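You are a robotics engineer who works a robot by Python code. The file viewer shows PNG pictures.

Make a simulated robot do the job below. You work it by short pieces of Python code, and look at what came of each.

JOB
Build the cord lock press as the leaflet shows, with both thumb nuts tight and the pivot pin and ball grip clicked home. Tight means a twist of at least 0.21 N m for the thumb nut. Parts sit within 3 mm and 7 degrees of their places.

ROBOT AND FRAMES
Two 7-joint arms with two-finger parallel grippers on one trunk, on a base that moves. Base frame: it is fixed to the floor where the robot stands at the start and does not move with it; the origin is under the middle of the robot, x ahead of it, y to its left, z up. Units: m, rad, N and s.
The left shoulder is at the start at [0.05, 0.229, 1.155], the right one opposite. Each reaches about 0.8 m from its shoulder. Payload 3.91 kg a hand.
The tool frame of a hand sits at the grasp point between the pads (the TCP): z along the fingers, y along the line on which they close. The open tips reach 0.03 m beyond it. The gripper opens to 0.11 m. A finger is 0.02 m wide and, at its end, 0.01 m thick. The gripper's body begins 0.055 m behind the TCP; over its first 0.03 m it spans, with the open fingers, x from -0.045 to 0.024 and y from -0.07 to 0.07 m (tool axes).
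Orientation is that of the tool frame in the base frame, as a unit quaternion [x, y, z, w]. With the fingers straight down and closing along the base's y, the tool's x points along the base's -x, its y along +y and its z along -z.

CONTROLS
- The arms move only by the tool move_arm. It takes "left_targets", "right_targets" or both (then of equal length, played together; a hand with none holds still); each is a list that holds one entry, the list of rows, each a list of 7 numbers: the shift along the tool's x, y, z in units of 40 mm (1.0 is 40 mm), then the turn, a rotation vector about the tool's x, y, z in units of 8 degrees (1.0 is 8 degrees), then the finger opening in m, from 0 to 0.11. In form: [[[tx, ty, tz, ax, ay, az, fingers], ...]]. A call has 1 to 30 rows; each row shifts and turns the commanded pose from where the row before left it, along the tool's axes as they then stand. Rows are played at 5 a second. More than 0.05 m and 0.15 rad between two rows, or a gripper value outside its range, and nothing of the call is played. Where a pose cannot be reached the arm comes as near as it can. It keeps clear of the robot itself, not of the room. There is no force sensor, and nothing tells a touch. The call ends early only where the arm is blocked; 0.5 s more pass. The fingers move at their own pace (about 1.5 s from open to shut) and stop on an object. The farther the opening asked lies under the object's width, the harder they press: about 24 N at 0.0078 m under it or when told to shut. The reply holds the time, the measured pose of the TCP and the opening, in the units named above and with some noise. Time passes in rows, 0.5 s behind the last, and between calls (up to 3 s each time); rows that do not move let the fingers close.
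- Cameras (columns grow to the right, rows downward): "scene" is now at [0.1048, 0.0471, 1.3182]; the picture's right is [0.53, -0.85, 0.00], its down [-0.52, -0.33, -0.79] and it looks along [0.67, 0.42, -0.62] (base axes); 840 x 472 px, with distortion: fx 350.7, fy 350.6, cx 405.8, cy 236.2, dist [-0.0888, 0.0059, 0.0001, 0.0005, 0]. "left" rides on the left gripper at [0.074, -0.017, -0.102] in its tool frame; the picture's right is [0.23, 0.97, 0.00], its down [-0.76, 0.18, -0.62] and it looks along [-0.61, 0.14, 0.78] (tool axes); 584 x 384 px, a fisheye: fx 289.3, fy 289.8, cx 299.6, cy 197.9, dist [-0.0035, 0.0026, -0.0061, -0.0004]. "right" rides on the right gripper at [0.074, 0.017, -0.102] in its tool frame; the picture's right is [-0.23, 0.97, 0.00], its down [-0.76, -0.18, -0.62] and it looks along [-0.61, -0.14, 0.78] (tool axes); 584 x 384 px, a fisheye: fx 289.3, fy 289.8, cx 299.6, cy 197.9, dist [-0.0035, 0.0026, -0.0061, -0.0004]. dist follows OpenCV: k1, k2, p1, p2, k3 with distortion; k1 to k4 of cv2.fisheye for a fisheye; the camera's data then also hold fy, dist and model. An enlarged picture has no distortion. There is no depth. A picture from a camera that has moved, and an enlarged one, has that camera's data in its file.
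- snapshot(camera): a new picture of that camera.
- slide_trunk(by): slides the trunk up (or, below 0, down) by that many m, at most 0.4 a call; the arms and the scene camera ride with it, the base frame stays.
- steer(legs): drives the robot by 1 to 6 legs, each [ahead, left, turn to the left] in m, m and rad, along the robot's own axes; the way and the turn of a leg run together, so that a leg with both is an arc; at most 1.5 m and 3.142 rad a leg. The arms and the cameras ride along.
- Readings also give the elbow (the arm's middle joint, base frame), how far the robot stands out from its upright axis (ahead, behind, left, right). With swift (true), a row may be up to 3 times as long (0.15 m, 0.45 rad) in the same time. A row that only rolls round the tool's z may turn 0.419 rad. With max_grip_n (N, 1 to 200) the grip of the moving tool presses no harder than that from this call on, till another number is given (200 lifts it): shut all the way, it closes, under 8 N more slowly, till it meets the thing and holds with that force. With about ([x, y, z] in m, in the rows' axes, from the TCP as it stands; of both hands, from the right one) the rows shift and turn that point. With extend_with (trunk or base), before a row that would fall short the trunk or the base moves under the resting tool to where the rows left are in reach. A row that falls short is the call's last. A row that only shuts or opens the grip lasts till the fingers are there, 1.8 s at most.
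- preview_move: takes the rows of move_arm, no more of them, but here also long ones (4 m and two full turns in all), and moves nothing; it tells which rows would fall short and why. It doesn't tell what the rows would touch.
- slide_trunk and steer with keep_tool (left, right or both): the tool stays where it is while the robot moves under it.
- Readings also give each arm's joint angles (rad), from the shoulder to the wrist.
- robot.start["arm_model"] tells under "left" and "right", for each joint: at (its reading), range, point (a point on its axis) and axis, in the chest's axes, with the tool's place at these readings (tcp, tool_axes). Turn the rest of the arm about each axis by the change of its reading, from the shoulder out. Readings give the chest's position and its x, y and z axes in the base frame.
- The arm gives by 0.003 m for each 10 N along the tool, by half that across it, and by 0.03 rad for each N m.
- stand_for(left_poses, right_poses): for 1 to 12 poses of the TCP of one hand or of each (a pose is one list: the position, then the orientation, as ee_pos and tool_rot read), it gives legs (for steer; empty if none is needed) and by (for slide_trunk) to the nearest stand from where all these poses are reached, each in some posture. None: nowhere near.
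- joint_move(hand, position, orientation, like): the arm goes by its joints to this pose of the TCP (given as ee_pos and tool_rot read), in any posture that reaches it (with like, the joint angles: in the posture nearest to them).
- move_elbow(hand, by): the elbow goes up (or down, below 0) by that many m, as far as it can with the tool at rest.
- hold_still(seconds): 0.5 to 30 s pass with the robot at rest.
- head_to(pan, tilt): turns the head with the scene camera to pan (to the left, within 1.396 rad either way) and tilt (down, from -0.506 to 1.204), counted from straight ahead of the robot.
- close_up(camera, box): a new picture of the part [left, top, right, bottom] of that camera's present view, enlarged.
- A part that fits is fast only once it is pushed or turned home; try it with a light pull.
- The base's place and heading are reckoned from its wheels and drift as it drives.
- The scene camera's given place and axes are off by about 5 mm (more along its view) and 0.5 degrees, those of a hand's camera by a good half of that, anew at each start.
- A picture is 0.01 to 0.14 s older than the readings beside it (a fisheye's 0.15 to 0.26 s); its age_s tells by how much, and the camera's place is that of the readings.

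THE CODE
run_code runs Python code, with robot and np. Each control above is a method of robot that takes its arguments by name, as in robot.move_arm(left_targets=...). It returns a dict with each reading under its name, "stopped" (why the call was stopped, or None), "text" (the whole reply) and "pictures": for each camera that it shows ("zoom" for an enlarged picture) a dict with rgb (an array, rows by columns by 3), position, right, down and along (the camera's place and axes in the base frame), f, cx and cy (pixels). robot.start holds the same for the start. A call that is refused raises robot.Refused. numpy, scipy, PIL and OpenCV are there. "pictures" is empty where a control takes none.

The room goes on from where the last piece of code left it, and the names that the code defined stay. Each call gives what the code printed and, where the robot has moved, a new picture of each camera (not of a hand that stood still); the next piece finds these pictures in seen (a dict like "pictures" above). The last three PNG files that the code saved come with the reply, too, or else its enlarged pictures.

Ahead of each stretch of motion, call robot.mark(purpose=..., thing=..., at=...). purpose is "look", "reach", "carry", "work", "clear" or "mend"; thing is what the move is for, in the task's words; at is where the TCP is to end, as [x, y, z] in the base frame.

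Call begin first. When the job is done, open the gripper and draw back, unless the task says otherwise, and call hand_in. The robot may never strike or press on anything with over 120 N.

Request:
begin()

```text
The code runs in /workdir/runs/start0.
clock: 0.0
left_ee_pos: [0.3979, 0.4458, 1.1086]
left_tool_rot: [-0.001, 1.0, -0.001, 0.001]
left_width: 0.1099
left_joint angles: [-0.297, 1.97, 0.436, 1.696, 1.963, -1.632, 0.283]
left_elbow: [0.1047, 0.5077, 1.2721]
right_ee_pos: [0.4146, 0.0138, 1.1368]
right_tool_rot: [0.0, 1.0, 0.0, 0.0]
right_width: 0.1101
right_joint angles: [1.794, 0.169, -1.295, 1.508, -1.36, 1.89, -1.738]
right_elbow: [0.3481, -0.2603, 1.2274]
trunk travel left (down, up): [-0.375, 0.128]
robot x, y, heading: [0.0026, 0.001, -0.003]
stands out: [0.461, 0.295, 0.578, 0.325]
chest position: [-0.0, 0.0001, 1.1547]
chest axes: [[1.0, 0.0, 0.0], [0.0, 1.0, 0.0], [0.0, 0.0, 1.0]]
head pan, tilt: [0.559, 0.665]
at 0 s; pictures: scene, right, left
```

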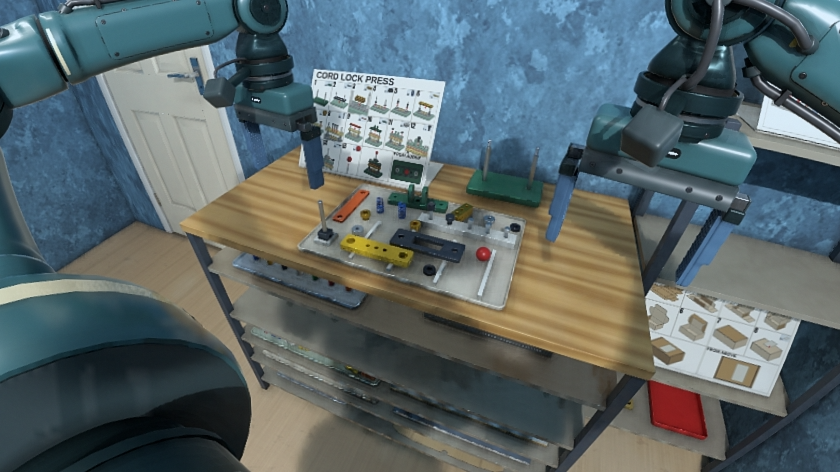

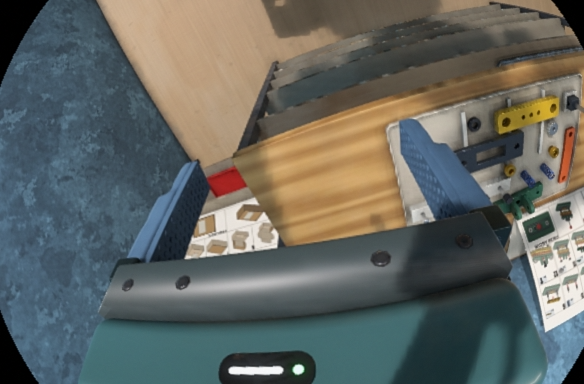

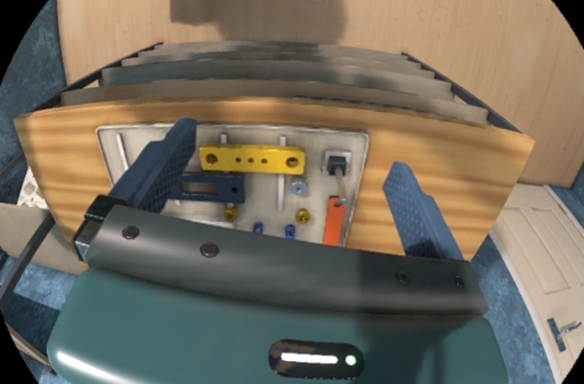

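```python
r=robot.close_up(camera="scene", box=[295,60,455,195])
r2=robot.close_up(camera="scene", box=[290,170,540,320])
print(r['text'])
print(robot.start.keys())
print(robot.start['arm_model'])
```

```text
3.36 times; it has an f, cx and cy of its own
dict_keys(['stopped', 'text', 'clock', 'left_ee_pos', 'left_tool_rot', 'left_width', 'left_joint angles', 'left_elbow', 'right_ee_pos', 'right_tool_rot', 'right_width', 'right_joint angles', 'right_elbow', 'trunk travel left (down, up)', 'robot x, y, heading', 'stands out', 'chest position', 'chest axes', 'head pan, tilt', 'pictures', 'arm_model'])
{'left': {'at': [-0.29636, 1.97048, 0.43686, 1.69594, 1.96402, -1.63136, 0.28344], 'range': [[-1.15192, 2.96706], [-0.40143, 2.56563], [-2.56563, 2.56563], [0.03491, 2.51327], [-2.86234, 2.86234], [-2.00713, 2.00713], [-3.00197, 3.00197]], 'point': [[0.05, 0.1646, 0.0], [0.05, 0.229, 0.0], [0.0606, 0.3147, 0.0346], [0.1048, 0.5113, 0.1175], [0.2016, 0.5024, 0.131], [0.3971, 0.4457, 0.1434], [0.3971, 0.4457, 0.0884]], 'axis': [[0.0, -1.0, 0.0], [0.9564, 0.0, -0.292], [-0.1136, -0.9212, -0.3721], [0.1608, 0.3526, -0.9219], [-0.9586, 0.2783, -0.0608], [-0.2788, -0.9603, -0.0003], [-0.0003, -0.0002, 1.0]], 'slides': [False, False, False, False, False, False, False], 'tcp': [0.3972, 0.4457, -0.0466], 'tool_axes': [[-1.0, -0.0009, -0.0003], [-0.0009, 1.0, 0.0002], [0.0003, 0.0002, -1.0]]}, 'right': {'at': [1.79455, 0.16912, -1.29486, 1.50814, -1.35909, 1.89106, -1.73748], 'range': [[-1.15192, 2.96706], [-0.40143, 2.56563], [-2.56563, 2.56563], [0.03491, 2.51327], [-2.86234, 2.86234], [-2.00713, 2.00713], [-3.00197, 3.00197]], 'point': [[0.05, -0.1646, 0.0], [0.05, -0.229, 0.0], [0.1394, -0.2447, 0.0203], [0.3499, -0.2622, 0.0738], [0.3841, -0.1769, 0.108], [0.4162, 0.014, 0.1723],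 [0.4162, 0.014, 0.1173]], 'axis': [[0.0, -1.0, 0.0], [0.2219, 0.0, -0.9751], [0.9611, -0.1684, 0.2187], [-0.2582, -0.2686, 0.928], [0.1576, 0.936, 0.3148], [-0.9861, 0.1659, 0.0001], [-0.0001, 0.0001, -1.0]], 'slides': [False, False, False, False, False, False, False], 'tcp': [0.4162, 0.014, -0.0177], 'tool_axes': [[-1.0, 0.0, 0.0001], [0.0, 1.0, 0.0001], [-0.0001, 0.0001, -1.0]]}}
at 0 s; pictures: 002_zoom.png, 003_zoom.png
```

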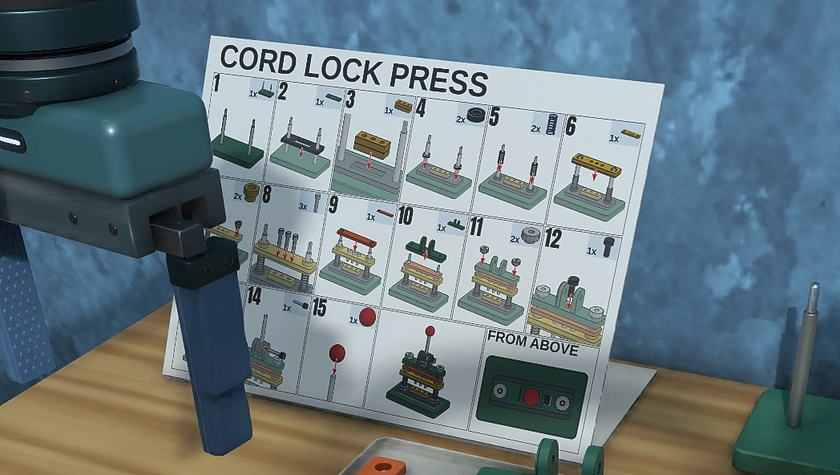

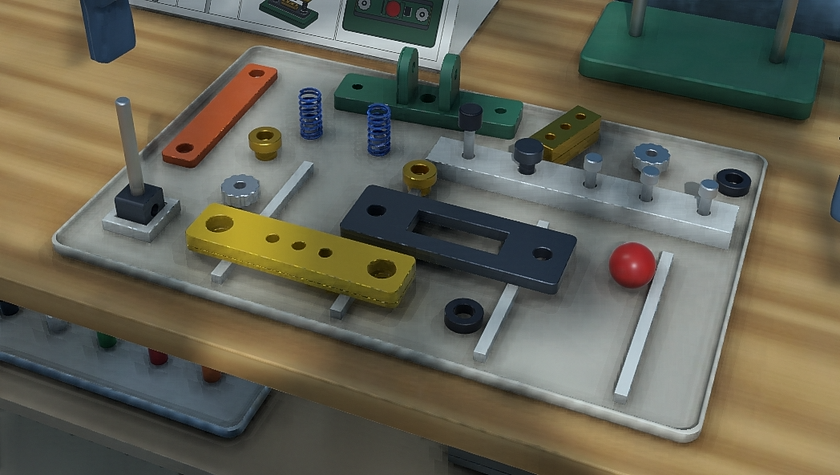

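```python
import os
from PIL import Image
def cu(cam,box,name=None):
    r=robot.close_up(camera=cam, box=box)
    p=r['pictures']['zoom']
    if name: Image.fromarray(p['rgb']).save(name)
    return p
a=cu('scene',[305,75,385,120],'a.png')
b=cu('scene',[365,80,445,125],'b.png')
c=cu('scene',[305,108,385,153],'c.png')
print(a['rgb'].shape,{k:v for k,v in a.items() if k!='rgb'})
print({k:v for k,v in robot.start['pictures']['scene'].items() if k!='rgb'})
print({k:v for k,v in robot.start['pictures']['left'].items() if k!='rgb'})
```

```text
(475, 840, 3) {'position': array([0.1048, 0.0471, 1.3182]), 'right': array([ 0.5292, -0.8485,  0.    ]), 'down': array([-0.5239, -0.3268, -0.7866]), 'along': array([ 0.6674,  0.4163, -0.6175]), 'f': 3440.1, 'cx': 1031.3, 'cy': 1626.2, 'age_s': 0.119}
{'position': array([0.1048, 0.0471, 1.3182]), 'right': array([ 0.5292, -0.8485,  0.    ]), 'down': array([-0.5239, -0.3268, -0.7866]), 'along': array([ 0.6674,  0.4163, -0.6175]), 'f': 350.7, 'cx': 405.8, 'cy': 236.2, 'fy': 350.6, 'dist': array([-0.0888,  0.0059,  0.0001,  0.0005,  0.    ]), 'model': 'radial', 'age_s': 0.119}
{'position': array([0.3223, 0.4301, 1.2087]), 'right': array([-2.292e-01,  9.733e-01,  3.000e-04]), 'down': array([0.7608, 0.179 , 0.6238]), 'along': array([ 0.6071,  0.1432, -0.7815]), 'f': 289.3, 'cx': 299.6, 'cy': 197.9, 'fy': 289.8, 'dist': array([-0.0035,  0.0026, -0.0061, -0.0004]), 'model': 'fisheye', 'age_s': 0.161}
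at 0 s; pictures: a.png, b.png, c.png
```

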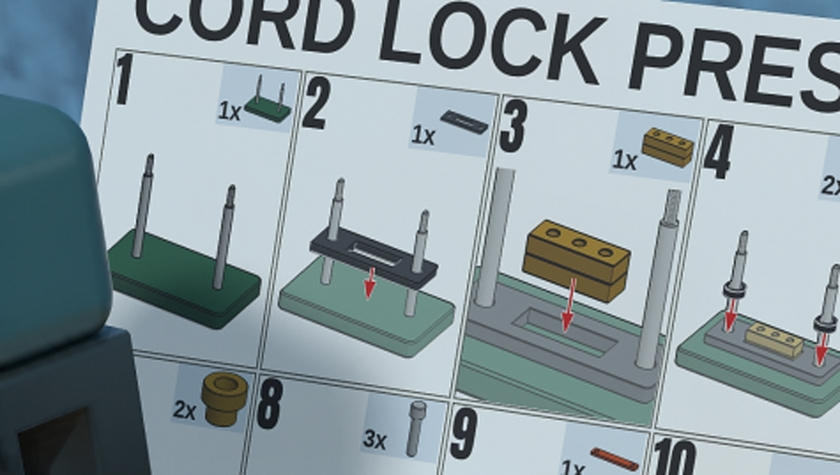

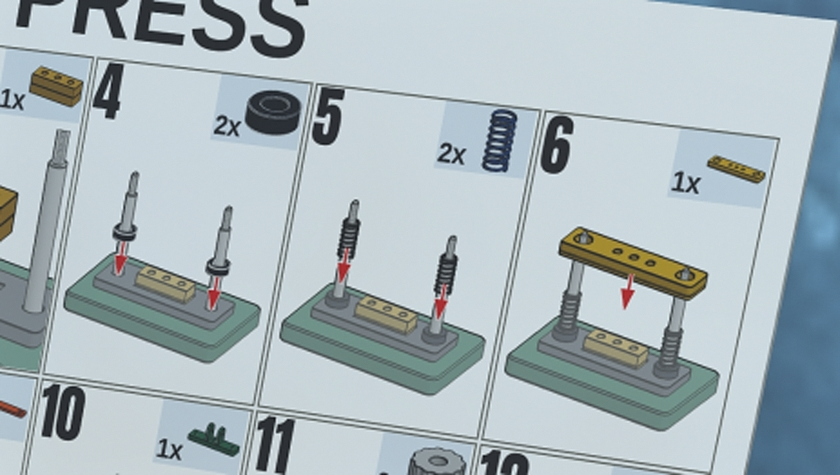

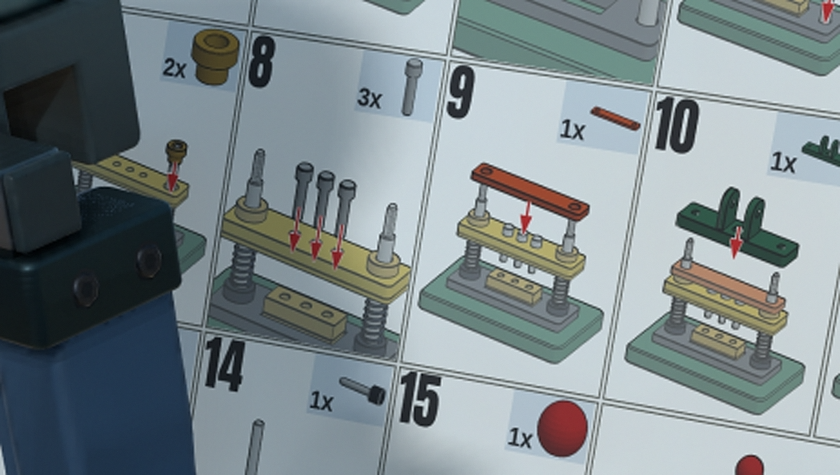

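```python
a=cu('scene',[365,112,445,157],'a.png')
b=cu('scene',[305,138,385,183],'b.png')
c=cu('scene',[355,143,435,188],'c.png')
```

```text
at 0 s; pictures: a.png, b.png, c.png
```

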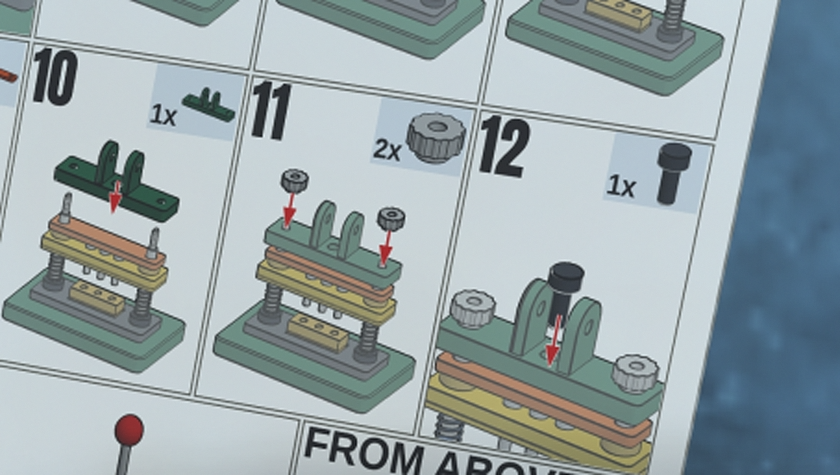

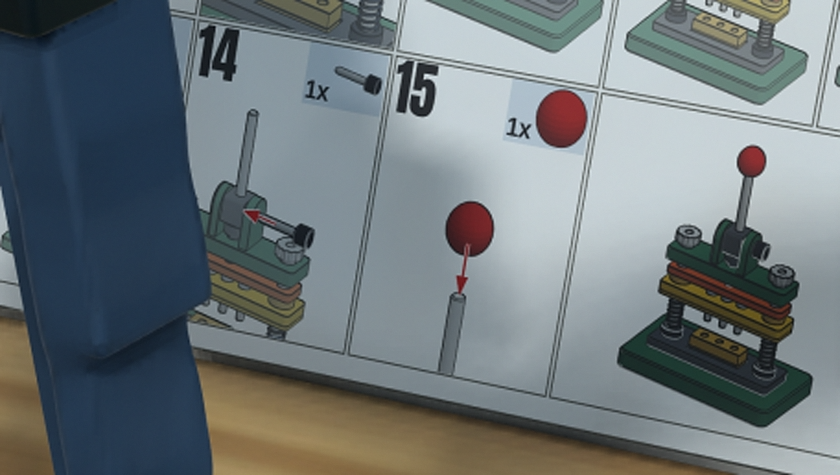

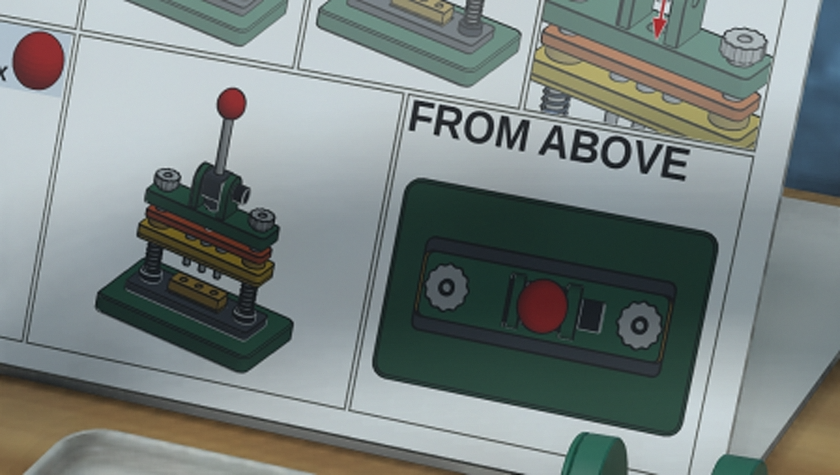

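```python
a=cu('scene',[295,185,395,265],'a.png')
b=cu('scene',[370,175,470,235],'b.png')
c=cu('scene',[435,190,535,250],'c.png')
```

```text
at 0 s; pictures: a.png, b.png, c.png
```

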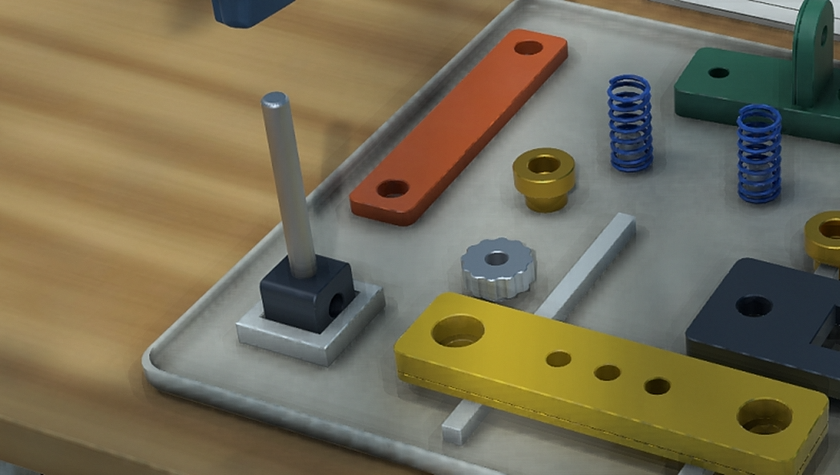

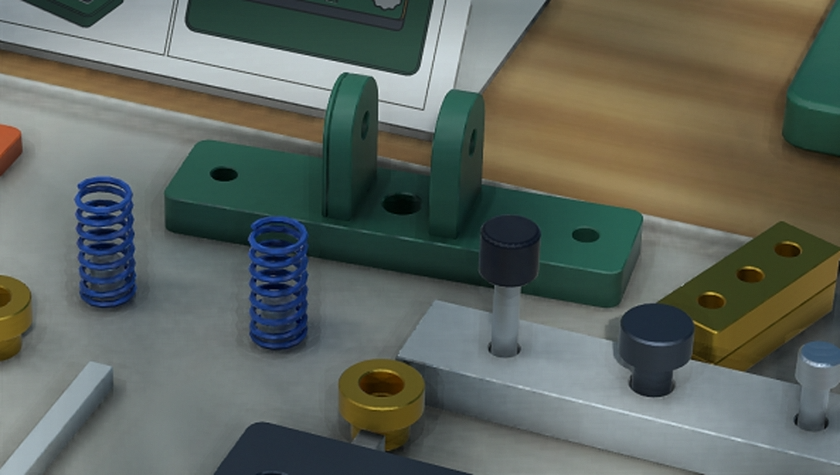

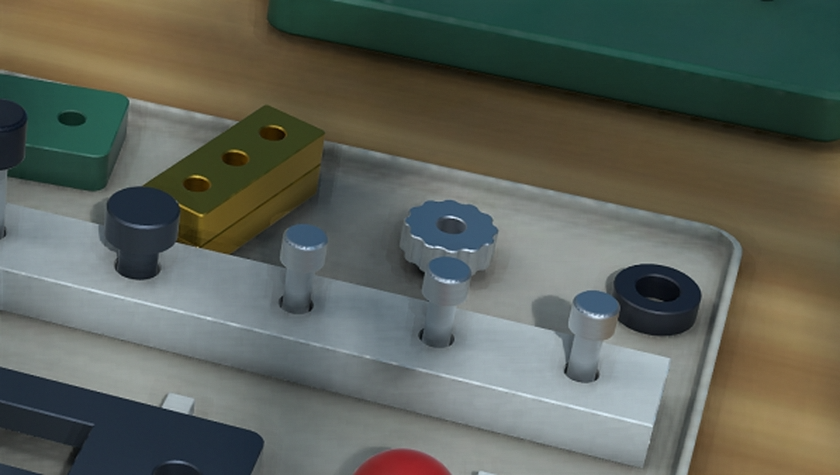

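```python
a=cu('scene',[445,130,565,215],'a.png')
b=cu('scene',[335,220,475,285],'b.png')
c=cu('scene',[410,225,530,305],'c.png')
```

```text
at 0 s; pictures: a.png, b.png, c.png
```

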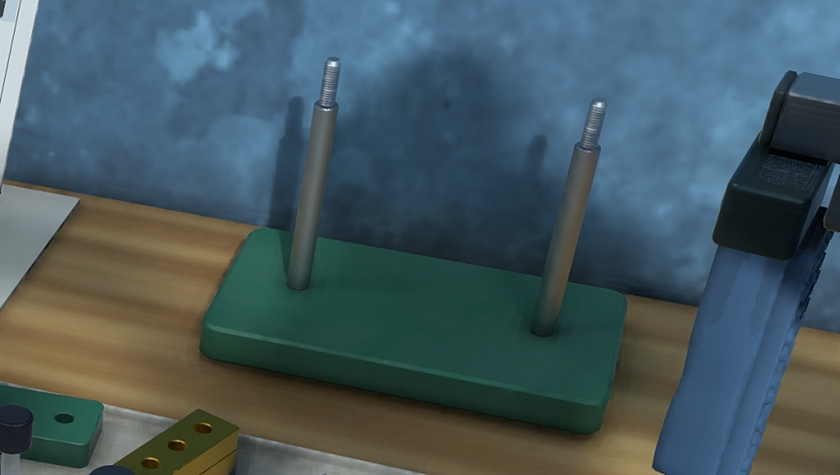

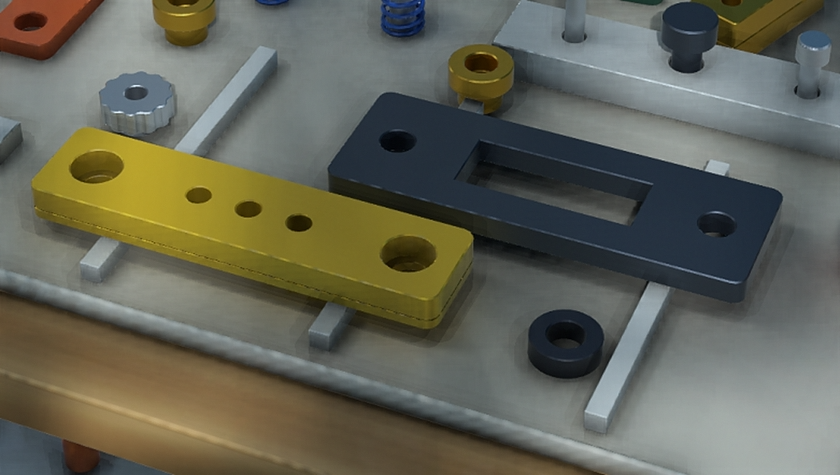

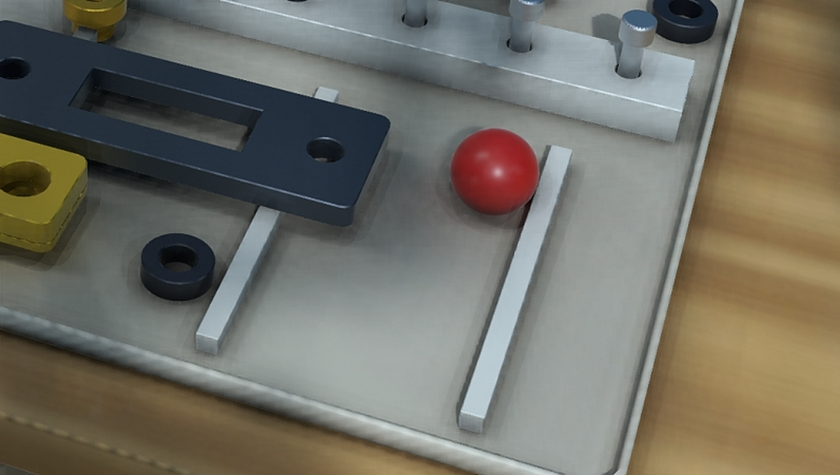

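```python
import numpy as np, cv2
from scipy.spatial.transform import Rotation as Rot
np.set_printoptions(precision=4,suppress=True,linewidth=160)
def Rc(p): return np.array([p['right'],p['down'],p['along']]).T
def ray(p,u,v):
    fy=p.get('fy',p['f'])
    if p.get('model')=='fisheye':
        K=np.array([[p['f'],0,p['cx']],[0,fy,p['cy']],[0,0,1.]])
        q=cv2.fisheye.undistortPoints(np.array([[[u,v]]],float),K,np.array(p['dist'],float))[0,0]
    elif p.get('model')=='radial':
        K=np.array([[p['f'],0,p['cx']],[0,fy,p['cy']],[0,0,1.]])
        q=cv2.undistortPointsIter(np.array([[[u,v]]],float),K,np.array(p['dist'],float),None,None,(3,50,1e-9))[0,0]
    else:
        q=np.array([(u-p['cx'])/p['f'],(v-p['cy'])/fy])
    d=Rc(p)@np.array([q[0],q[1],1.]); return np.array(p['position'],float),d/np.linalg.norm(d)
def proj(p,X):
    X=np.atleast_2d(np.array(X,float)); c=(X-p['position'])@Rc(p); fy=p.get('fy',p['f'])
    K=np.array([[p['f'],0,p['cx']],[0,fy,p['cy']],[0,0,1.]])
    if p.get('model')=='fisheye':
        return cv2.fisheye.distortPoints((c[:,:2]/c[:,2:3]).reshape(-1,1,2),K,np.array(p['dist'],float)).reshape(-1,2)
    if p.get('model')=='radial':
        return cv2.projectPoints(c,np.zeros(3),np.zeros(3),K,np.array(p['dist'],float))[0].reshape(-1,2)
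    return np.c_[c[:,0]/c[:,2]*p['f']+p['cx'],c[:,1]/c[:,2]*fy+p['cy']]
def onz(p,u,v,z):
    o,d=ray(p,u,v); return o+d*(z-o[2])/d[2]
def tri(rays):
    A=np.zeros((3,3));b=np.zeros(3)
    for o,d in rays:
        M=np.eye(3)-np.outer(d,d);A+=M;b+=M@o
    X=np.linalg.solve(A,b)
    return X,[np.linalg.norm(np.cross(X-o,d)) for o,d in rays]
L0=cu('left',[190,120,370,240],'a.png')
R0=cu('right',[440,80,584,230],'b.png')
for p in (L0,R0): print(p['rgb'].shape,{k:v for k,v in p.items() if k!='rgb'})
```

```text
(584, 584, 3) {'position': array([0.3223, 0.4301, 1.2087]), 'right': array([-0.2292,  0.9733,  0.0003]), 'down': array([0.7608, 0.179 , 0.6238]), 'along': array([ 0.6071,  0.1432, -0.7815]), 'f': 879.8, 'cx': 359.6, 'cy': 351.8, 'age_s': 0.161}
(584, 584, 3) {'position': array([0.3431, 0.0312, 1.2422]), 'right': array([ 0.2276,  0.9737, -0.0009]), 'down': array([ 0.7615, -0.1775,  0.6234]), 'along': array([ 0.6069, -0.1426, -0.7819]), 'f': 494.9, 'cx': -262.6, 'cy': 424.1, 'age_s': 0.25}
at 0 s; pictures: a.png, b.png
```

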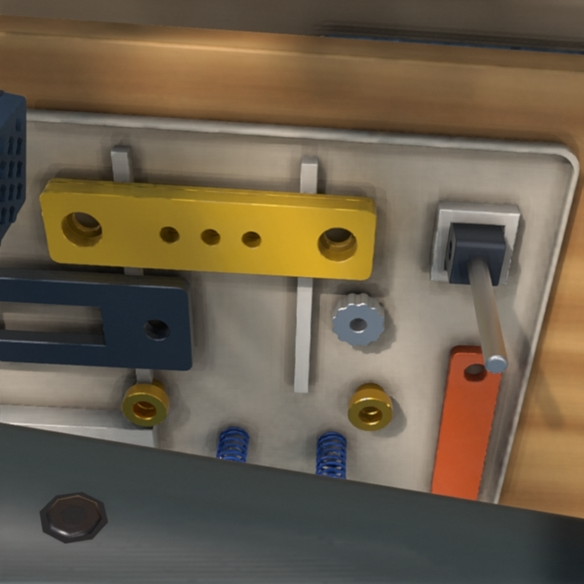

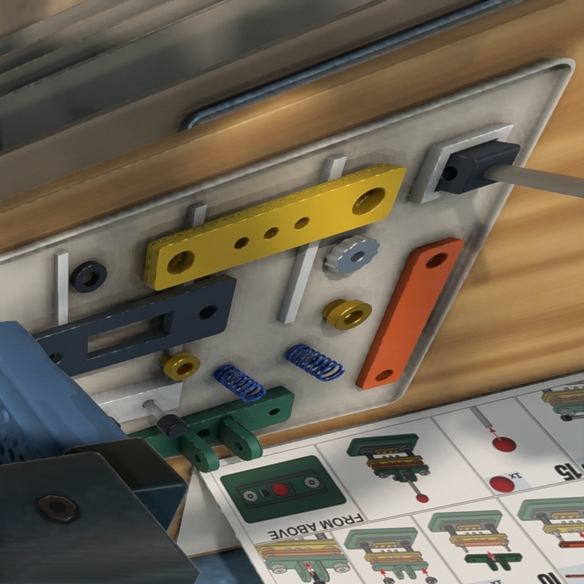

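```python
p=cu('right',[530,180,584,250])
Image.fromarray(p['rgb'][::-1,::-1]).save('a.png')
p=cu('scene',[295,135,335,180],'b.png')
```

```text
at 0 s; pictures: a.png, b.png
```

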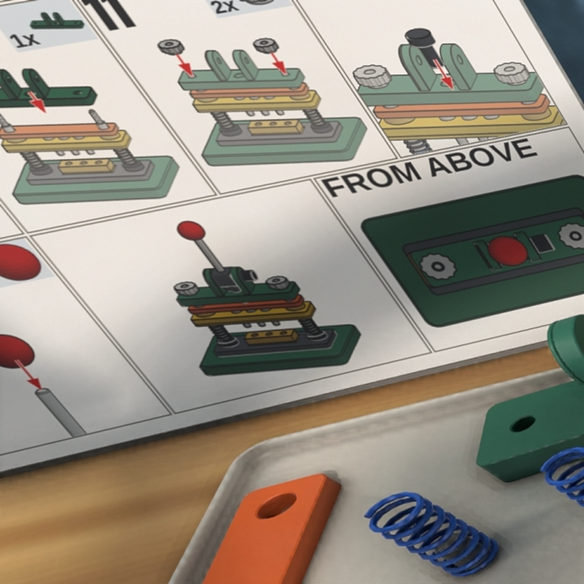

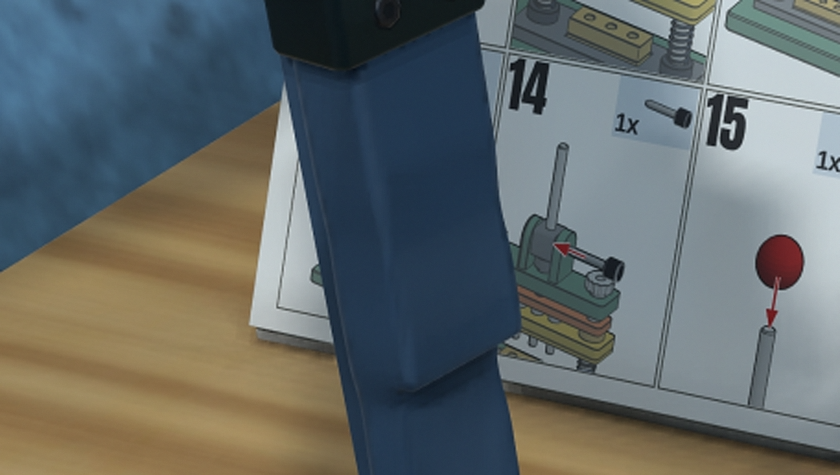

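```python
S1=cu('scene',[295,185,395,265])
pts={'yL':((458,331),(337,243),(369,201)),'y1':((558,359),(251,239),(302,222)),'y2':((607,372),(210,237),(271,232)),'y3':((657,386),(169,234),(241,242)),'yR':((765,416),(82,228),(180,262)),
'nut':((497,258),(358,324),(354,257)),'bush':((544,164),(371,409),(349,315)),'or1':((393,188),(475,372),(436,260)),'or2':((528,47),None,(384,375)),'lev':((274,99),(496,364),None),'dL':((754,306),(157,329),(208,312))}
for k,v in pts.items():
    rs=[ray(p,*uv) for p,uv in zip((S1,L0,R0),v) if uv]
    X,e=tri(rs); print(k,X,np.array(e)*1000, [tri([rs[i],rs[j]])[0] for i,j in ((0,1),(1,2))] if len(rs)==3 else '')
```

```text
yL [0.5491 0.4707 0.8383] [5.4015 2.6761 5.9784] [array([0.5537, 0.4723, 0.8282]), array([0.5471, 0.4714, 0.8433])]
y1 [0.556  0.4293 0.8378] [5.2689 2.0302 5.5164] [array([0.5607, 0.4298, 0.8285]), array([0.554 , 0.4303, 0.8427])]
y2 [0.5595 0.4096 0.8375] [5.0688 1.9131 5.2691] [array([0.564 , 0.4097, 0.8288]), array([0.5576, 0.4108, 0.8421])]
y3 [0.563  0.3899 0.8371] [5.035  2.1022 5.3741] [array([0.5671, 0.3895, 0.8287]), array([0.561 , 0.3913, 0.8416])]
yR [0.5702 0.3481 0.8363] [4.8585 2.3404 5.3698] [array([0.5738, 0.347 , 0.8287]), array([0.5682, 0.3499, 0.8404])]
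nut [0.602  0.494  0.8288] [4.4949 2.5762 5.4114] [array([0.6067, 0.4957, 0.82  ]), array([0.6001, 0.4944, 0.8329])]
bush [0.6599 0.5148 0.8314] [4.0609 3.7263 4.9263] [array([0.6654, 0.517 , 0.8231]), array([0.6578, 0.5156, 0.834 ])]
or1 [0.6236 0.5675 0.8238] [5.3036 2.5532 5.9476] [array([0.6312, 0.5723, 0.8116]), array([0.6212, 0.5674, 0.8286])]
or2 [0.7403 0.5816 0.8305] [5.5944 5.5944] 
lev [0.5488 0.5444 0.9103] [1.4229 1.4229] 
dL [0.627  0.3889 0.8323] [5.3216 2.1593 6.0023] [array([0.6323, 0.3886, 0.8233]), array([0.6246, 0.3903, 0.8371])]
at 0 s; pictures: 020_zoom.png
```

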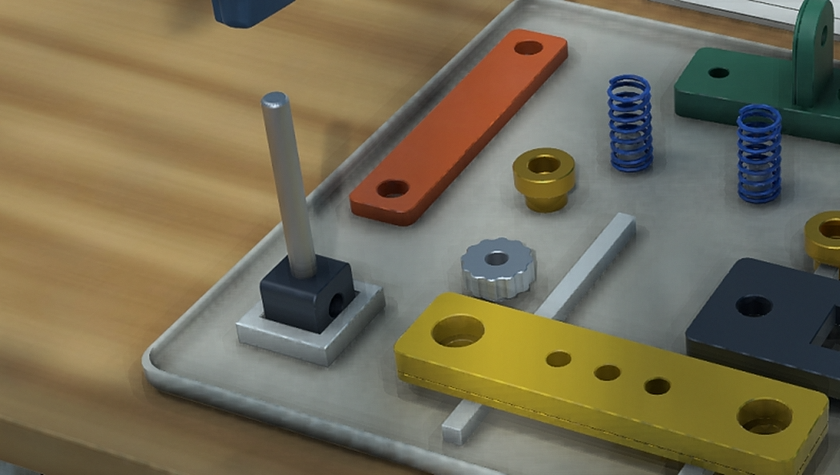

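```python
S=robot.start['pictures']['scene']
for n,uv,z in [('tblFL',(181,224),.805),('tblFR',(655,373),.805),('tblBR',(629,200),.805),('trayFL',(298,248),.81),('trayFR',(503,310),.81),('trayBR',(526,219),.81),('trayBL',(362,184),.81),('ball',(483,254),.82),('leafL',(299,166),.805),('leafR',(422,191),.805),('leafTop',(446,81),1.0)]:
    print(n,onz(S,*uv,z))
S2=cu('scene',[445,130,565,215])
for n,uv,z in [('p1',(298,284),.825),('p2',(543,330),.825),('bFL',(200,355),.805),('bFR',(600,435),.805),('bBR',(627,292),.825),('bBL',(252,226),.825)]:
    print(n,onz(S2,*uv,z))
r=robot.snapshot(camera='left'); print(r['text']); print(r.keys())
for i in range(5):
    r=robot.snapshot(camera='left'); p=r['pictures']['left']; print(p['position'],p['along'],r.get('left_ee_pos'))
```

```text
tblFL [0.3952 0.9136 0.805 ]
tblFR [ 0.5667 -0.1497  0.805 ]
tblBR [ 1.1385 -0.0586  0.805 ]
trayFL [0.4878 0.5744 0.81  ]
trayFR [0.5608 0.1178 0.81  ]
trayBR [0.8749 0.1689 0.81  ]
trayBL [0.7953 0.628  0.81  ]
ball [0.6788 0.2078 0.82  ]
leafL [0.7887 0.881  0.805 ]
leafR [0.8603 0.4641 0.805 ]
leafTop [1.2751 0.6103 1.    ]
p1 [0.9799 0.3268 0.825 ]
p2 [1.0011 0.2023 0.825 ]
bFL [0.9173 0.3529 0.805 ]
bFR [0.9516 0.1553 0.805 ]
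bBR [1.0637 0.1762 0.825 ]
bBL [1.0285 0.3737 0.825 ]
taken
dict_keys(['stopped', 'text', 'taken', 'pictures'])
[0.3223 0.4301 1.2087] [ 0.6071  0.1432 -0.7815] None
[0.3223 0.4301 1.2087] [ 0.6071  0.1432 -0.7815] None
[0.3223 0.4301 1.2087] [ 0.6071  0.1432 -0.7815] None
[0.3223 0.4301 1.2087] [ 0.6071  0.1432 -0.7815] None
[0.3223 0.4301 1.2087] [ 0.6071  0.1432 -0.7815] None
at 0 s; pictures: 021_zoom.png
```

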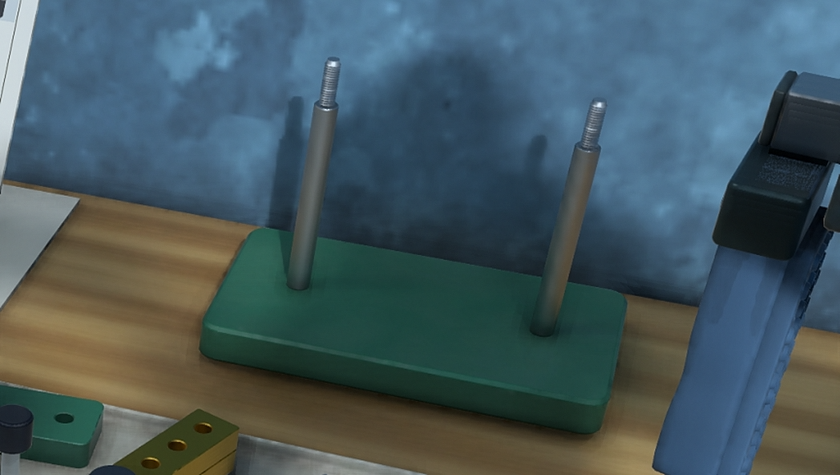

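```python
def Rdown(yaw,pitch=0.):
    # fingers down, camera on the near side, hand yawed by yaw; pitch>0 leans the finger tips forward (away)
    return Rot.from_euler('z',yaw)*Rot.from_euler('y',-pitch)*Rot.from_quat([0,1,0,0])
def pose(p,R): return [float(x) for x in p]+[float(x) for x in R.as_quat()]
th=np.radians(9.5)
for hand in ('left','right'):
  for pitch in (0,30,60):
    P=[pose([0.98,0.327,0.85],Rdown(th,np.radians(pitch))),pose([1.0,0.2,0.85],Rdown(th,np.radians(pitch))),pose([0.99,0.265,1.08],Rdown(th,np.radians(pitch)))]
    try:
        r=robot.stand_for(**{hand+'_poses':P}); print(hand,pitch,r['text'])
    except Exception as e: print(hand,pitch,e)
```

```text
left 0 legs: None
by: None
left 30 legs: [[0.225, 0.0, 0.0], [0.0, 0.0, -1.047]]
by: 0.0
left 60 legs: [[0.225, 0.0, 0.0], [0.0, 0.0, -0.524]]
by: -0.1
right 0 legs: None
by: None
right 30 legs: [[0.225, 0.0, 0.0], [0.0, 0.0, 1.571]]
by: 0.0
right 60 legs: [[0.15, 0.225, 0.0], [0.0, 0.0, 1.047]]
by: -0.1
at 0 s; pictures: scene
```

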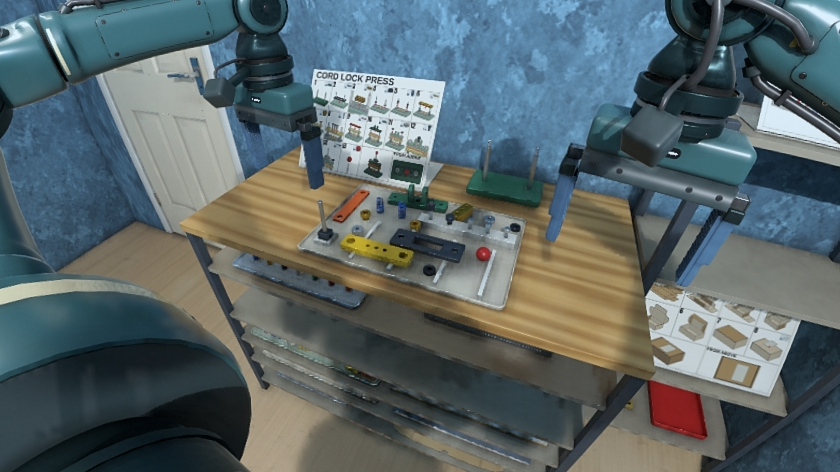

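```python
S3=cu('scene',[460,160,550,212],'a.png')
S4=cu('scene',[190,20,340,200],'b.png')
S5=cu('scene',[530,40,790,300],'c.png')
```

```text
at 0 s; pictures: a.png, b.png, c.png
```

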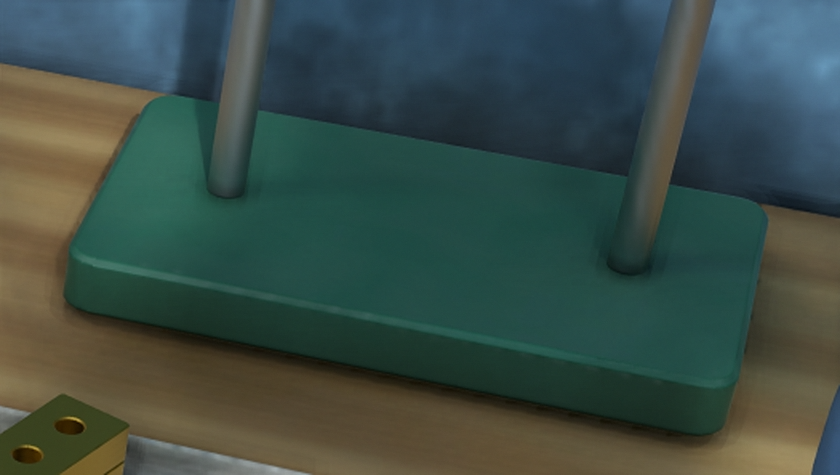

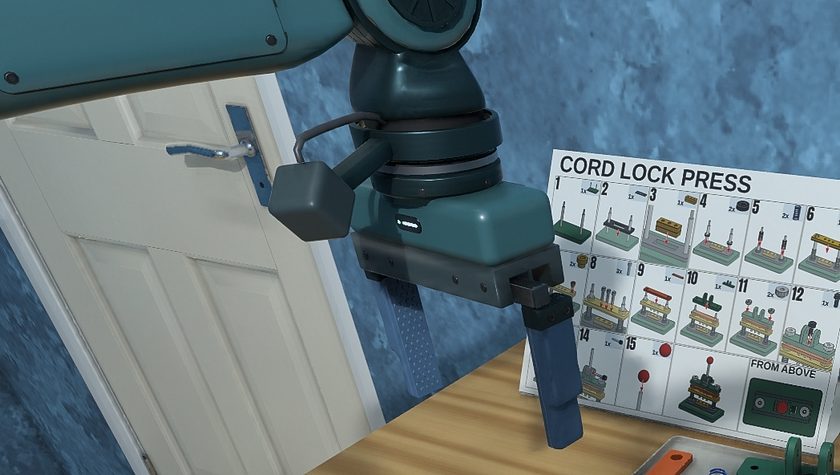

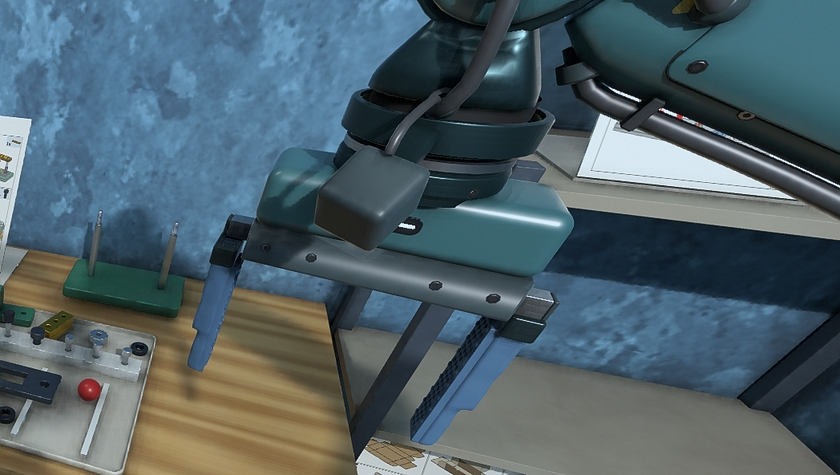

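```python
def ortho(p,z,c,half,ang=0.,res=None,name=None,grid=0.01,size=900):
    # top view on the plane z; picture up = direction ang, picture left = ang+90deg. c=(x,y)
    hn,ht=half if hasattr(half,'__len__') else (half,half)
    res=res or 2*max(hn,ht)/size
    n=np.array([np.cos(ang),np.sin(ang),0]);t=np.array([-np.sin(ang),np.cos(ang),0])
    H=int(2*hn/res);W=int(2*ht/res)
    a=hn-(np.arange(H))*res;b=ht-(np.arange(W))*res
    X=np.array([c[0],c[1],z])+a[:,None,None]*n+b[None,:,None]*t
    uv=proj(p,X.reshape(-1,3)).reshape(H,W,2).astype(np.float32)
    im=cv2.remap(p['rgb'],uv[...,0],uv[...,1],cv2.INTER_CUBIC)
    if grid:
        ov=im.copy()
        for k in range(-int(hn/grid),int(hn/grid)+1):
            y=int(round((hn-k*grid)/res)); cv2.line(ov,(0,y),(W,y),(255,255,0) if k%5==0 else (255,255,255),1)
        for k in range(-int(ht/grid),int(ht/grid)+1):
            x=int(round((ht-k*grid)/res)); cv2.line(ov,(x,0),(x,H),(255,255,0) if k%5==0 else (255,255,255),1)
        im=cv2.addWeighted(im,.8,ov,.2,0)
    if name: Image.fromarray(im).save(name)
    return im,(lambda u,v: np.array([c[0],c[1],z])+(hn-v*res)*n+(ht-u*res)*t)
im,f1=ortho(S3,0.828,(0.987,0.263),(0.08,0.12),th,name='a.png')
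S6=cu('scene',[290,170,540,320])
im,f2=ortho(S6,0.825,(0.675,0.37),(0.19,0.26),th,name='b.png',size=1300,grid=0.02)
print(onz(S2,298,284,.828),onz(S2,543,330,.828))
for b,t_ in (((298,284),(333,59)),((298,284),(326,104)),((543,330),(599,100)),((543,330),(588,147))):
    B=onz(S2,*b,.828); print(tri([(B,np.array([0,0,1.])),ray(S2,*t_)]))
```

```text
[0.9746 0.3251 0.828 ] [0.9956 0.2014 0.828 ]
(array([0.9746, 0.3252, 0.9518]), [np.float64(5.495258681237973e-05), np.float64(5.495258681234721e-05)])
(array([0.9746, 0.3251, 0.9286]), [np.float64(4.464533999038025e-05), np.float64(4.464533999027747e-05)])
(array([0.9955, 0.2017, 0.9514]), [np.float64(0.00038054526201114784), np.float64(0.00038054526201117554)])
(array([0.9956, 0.2016, 0.9279]), [np.float64(0.00020999668949804457), np.float64(0.00020999668949806232)])
at 0 s; pictures: a.png, b.png
```

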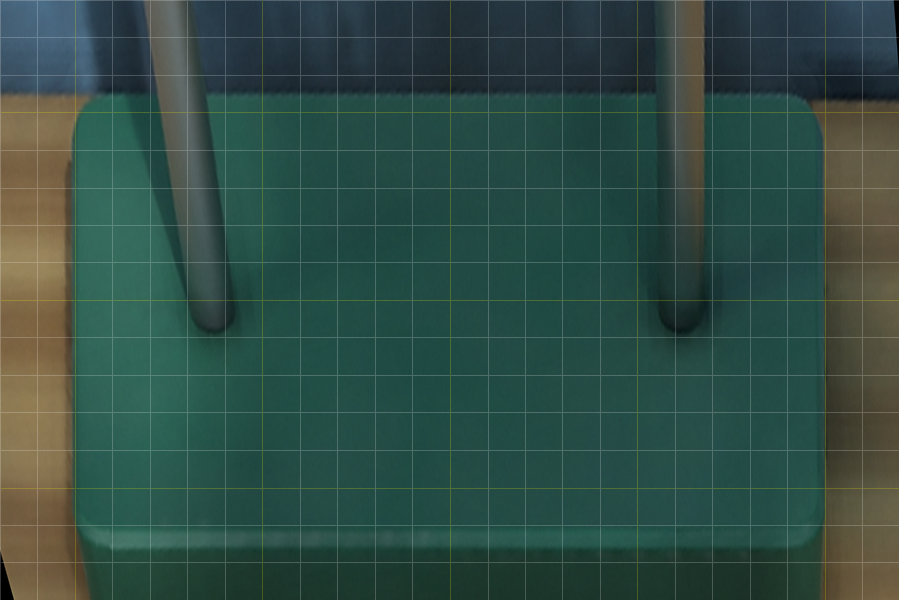

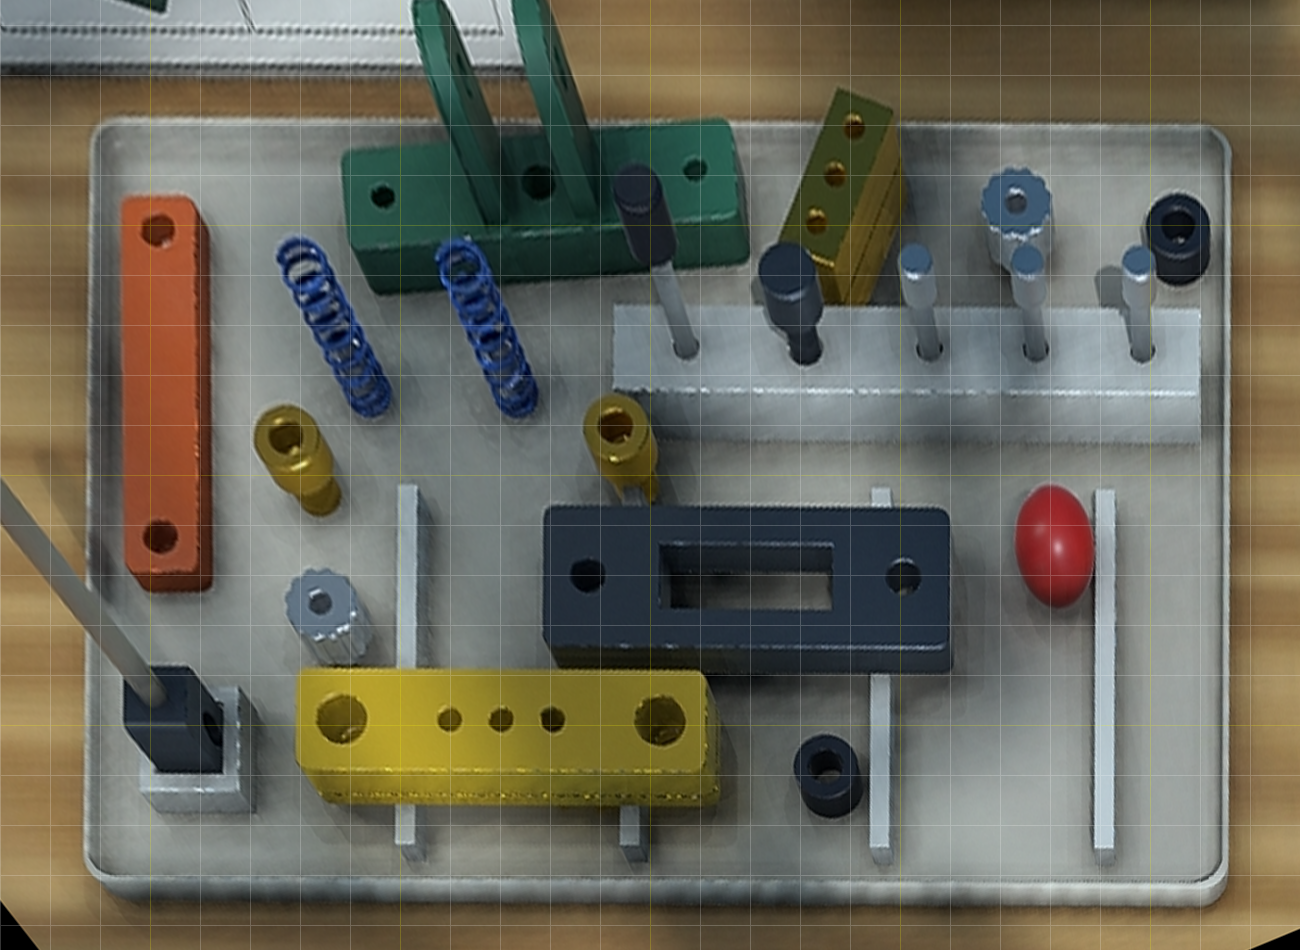

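```python
nv=np.array([np.cos(th),np.sin(th),0]); tv=np.array([-np.sin(th),np.cos(th),0]); zv=np.array([0,0,1.])
def W(n,t,z): return n*nv+t*tv+z*zv
def NT(X): X=np.array(X); return np.array([X@nv,X@tv,X[...,2]]).T
d=W(0.212,0.09,0)[:2]; a=np.radians(-25.5)
c,s=np.cos(-a/2),np.sin(-a/2)
leg=np.array([[c,-s],[s,c]])@d/np.sinc(a/2/np.pi)
print(d,leg)
LOG=[robot.start]
robot.mark(purpose='reach',thing='base of the press',at=[0.975,0.325,0.905])
r=robot.steer(legs=[[float(leg[0]),float(leg[1]),float(a)]]); LOG.append(r)
print(r['text'])
```

```text
[0.1942 0.1238] [0.1635 0.1649]
clock: 2.4
left_ee_pos: [0.7442, 0.3573, 1.1075]
left_tool_rot: [0.219, 0.976, -0.001, 0.0]
left_width: 0.1099
left_joint angles: [-0.297, 1.97, 0.436, 1.696, 1.963, -1.632, 0.284]
left_elbow: [0.5085, 0.5418, 1.2722]
right_ee_pos: [0.5763, -0.0408, 1.1369]
right_tool_rot: [0.22, 0.975, 0.0, 0.0]
right_width: 0.1101
right_joint angles: [1.794, 0.169, -1.295, 1.508, -1.36, 1.89, -1.737]
right_elbow: [0.3991, -0.2627, 1.2281]
trunk travel left (down, up): [-0.375, 0.128]
robot x, y, heading: [0.1992, 0.1263, -0.442]
stands out: [0.461, 0.295, 0.578, 0.324]
chest position: [0.1959, 0.1237, 1.1542]
chest axes: [[0.9035, -0.4286, -0.0003], [0.4286, 0.9035, -0.0004], [0.0004, 0.0002, 1.0]]
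head pan, tilt: [0.559, 0.665]
at 2 s; pictures: scene, right, left
```

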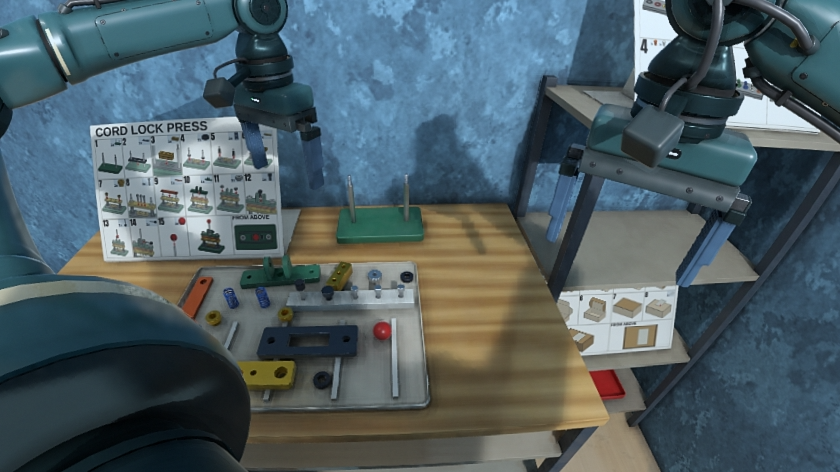

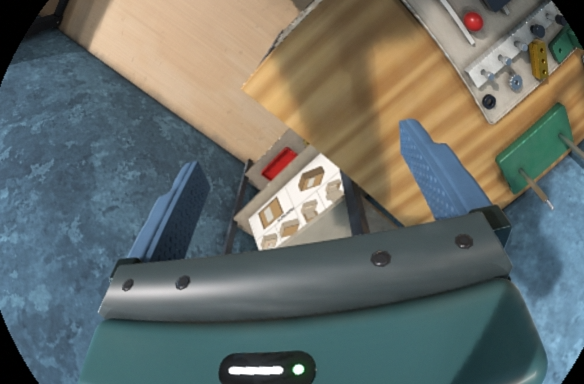

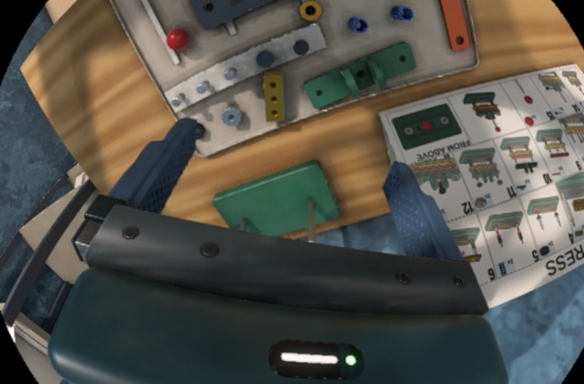

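```python
a=cu('scene',[98,212,178,262],'a.png')
b=cu('scene',[95,175,175,222],'b.png')
c=cu('scene',[195,210,285,260],'c.png')
```

```text
at 2 s; pictures: a.png, b.png, c.png
```

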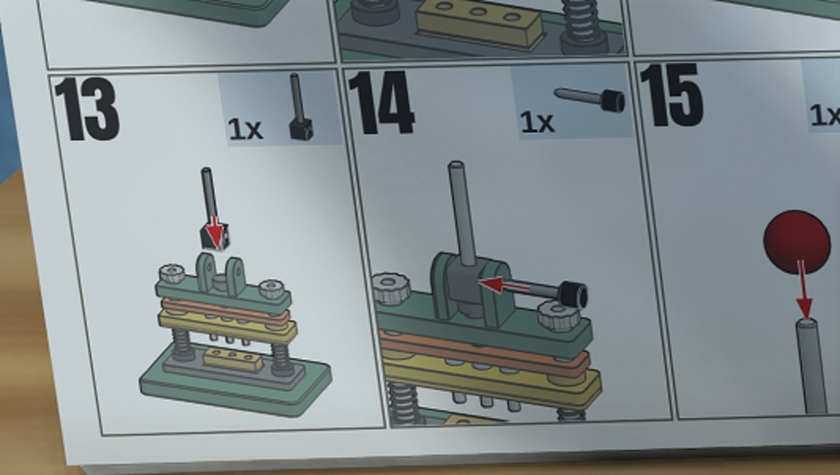

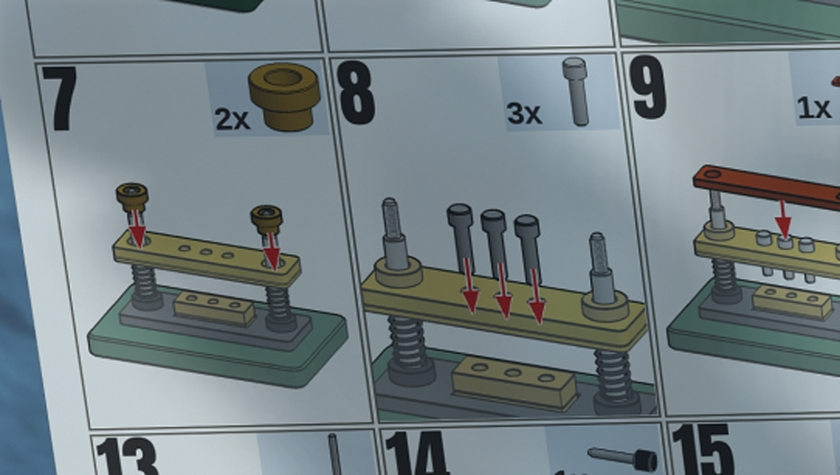

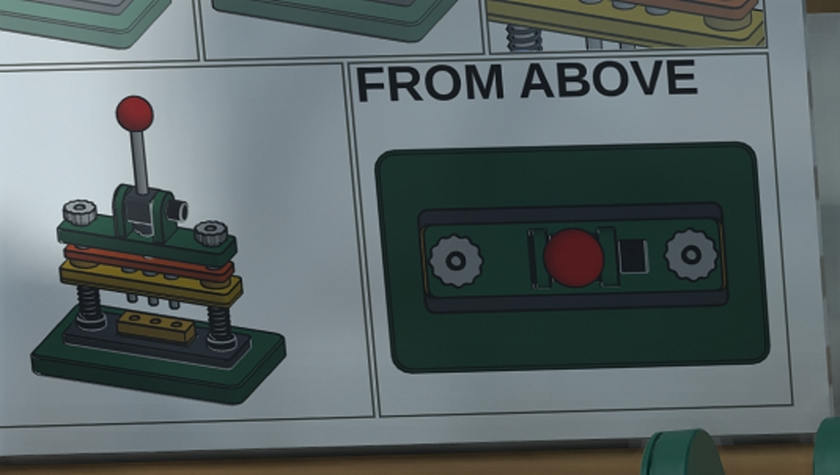

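```python
V={}
V['s1a']=cu('scene',[235,245,375,325],'a.png')
V['s1b']=cu('scene',[320,250,440,350])
V['s1c']=cu('scene',[240,315,400,405])
V['s1d']=cu('scene',[315,165,445,250])
V['s1e']=cu('scene',[170,260,310,340])
V['l1a']=cu('left',[290,0,430,120],'b.png')
V['l1b']=cu('left',[160,20,300,150],'c.png')
V['l1c']=cu('left',[200,140,350,250])
V['l1d']=cu('left',[400,0,500,80])
V['r1a']=cu('right',[450,0,584,130])
V['r1b']=cu('right',[484,95,584,215])
```

```text
at 2 s; pictures: a.png, b.png, c.png
```

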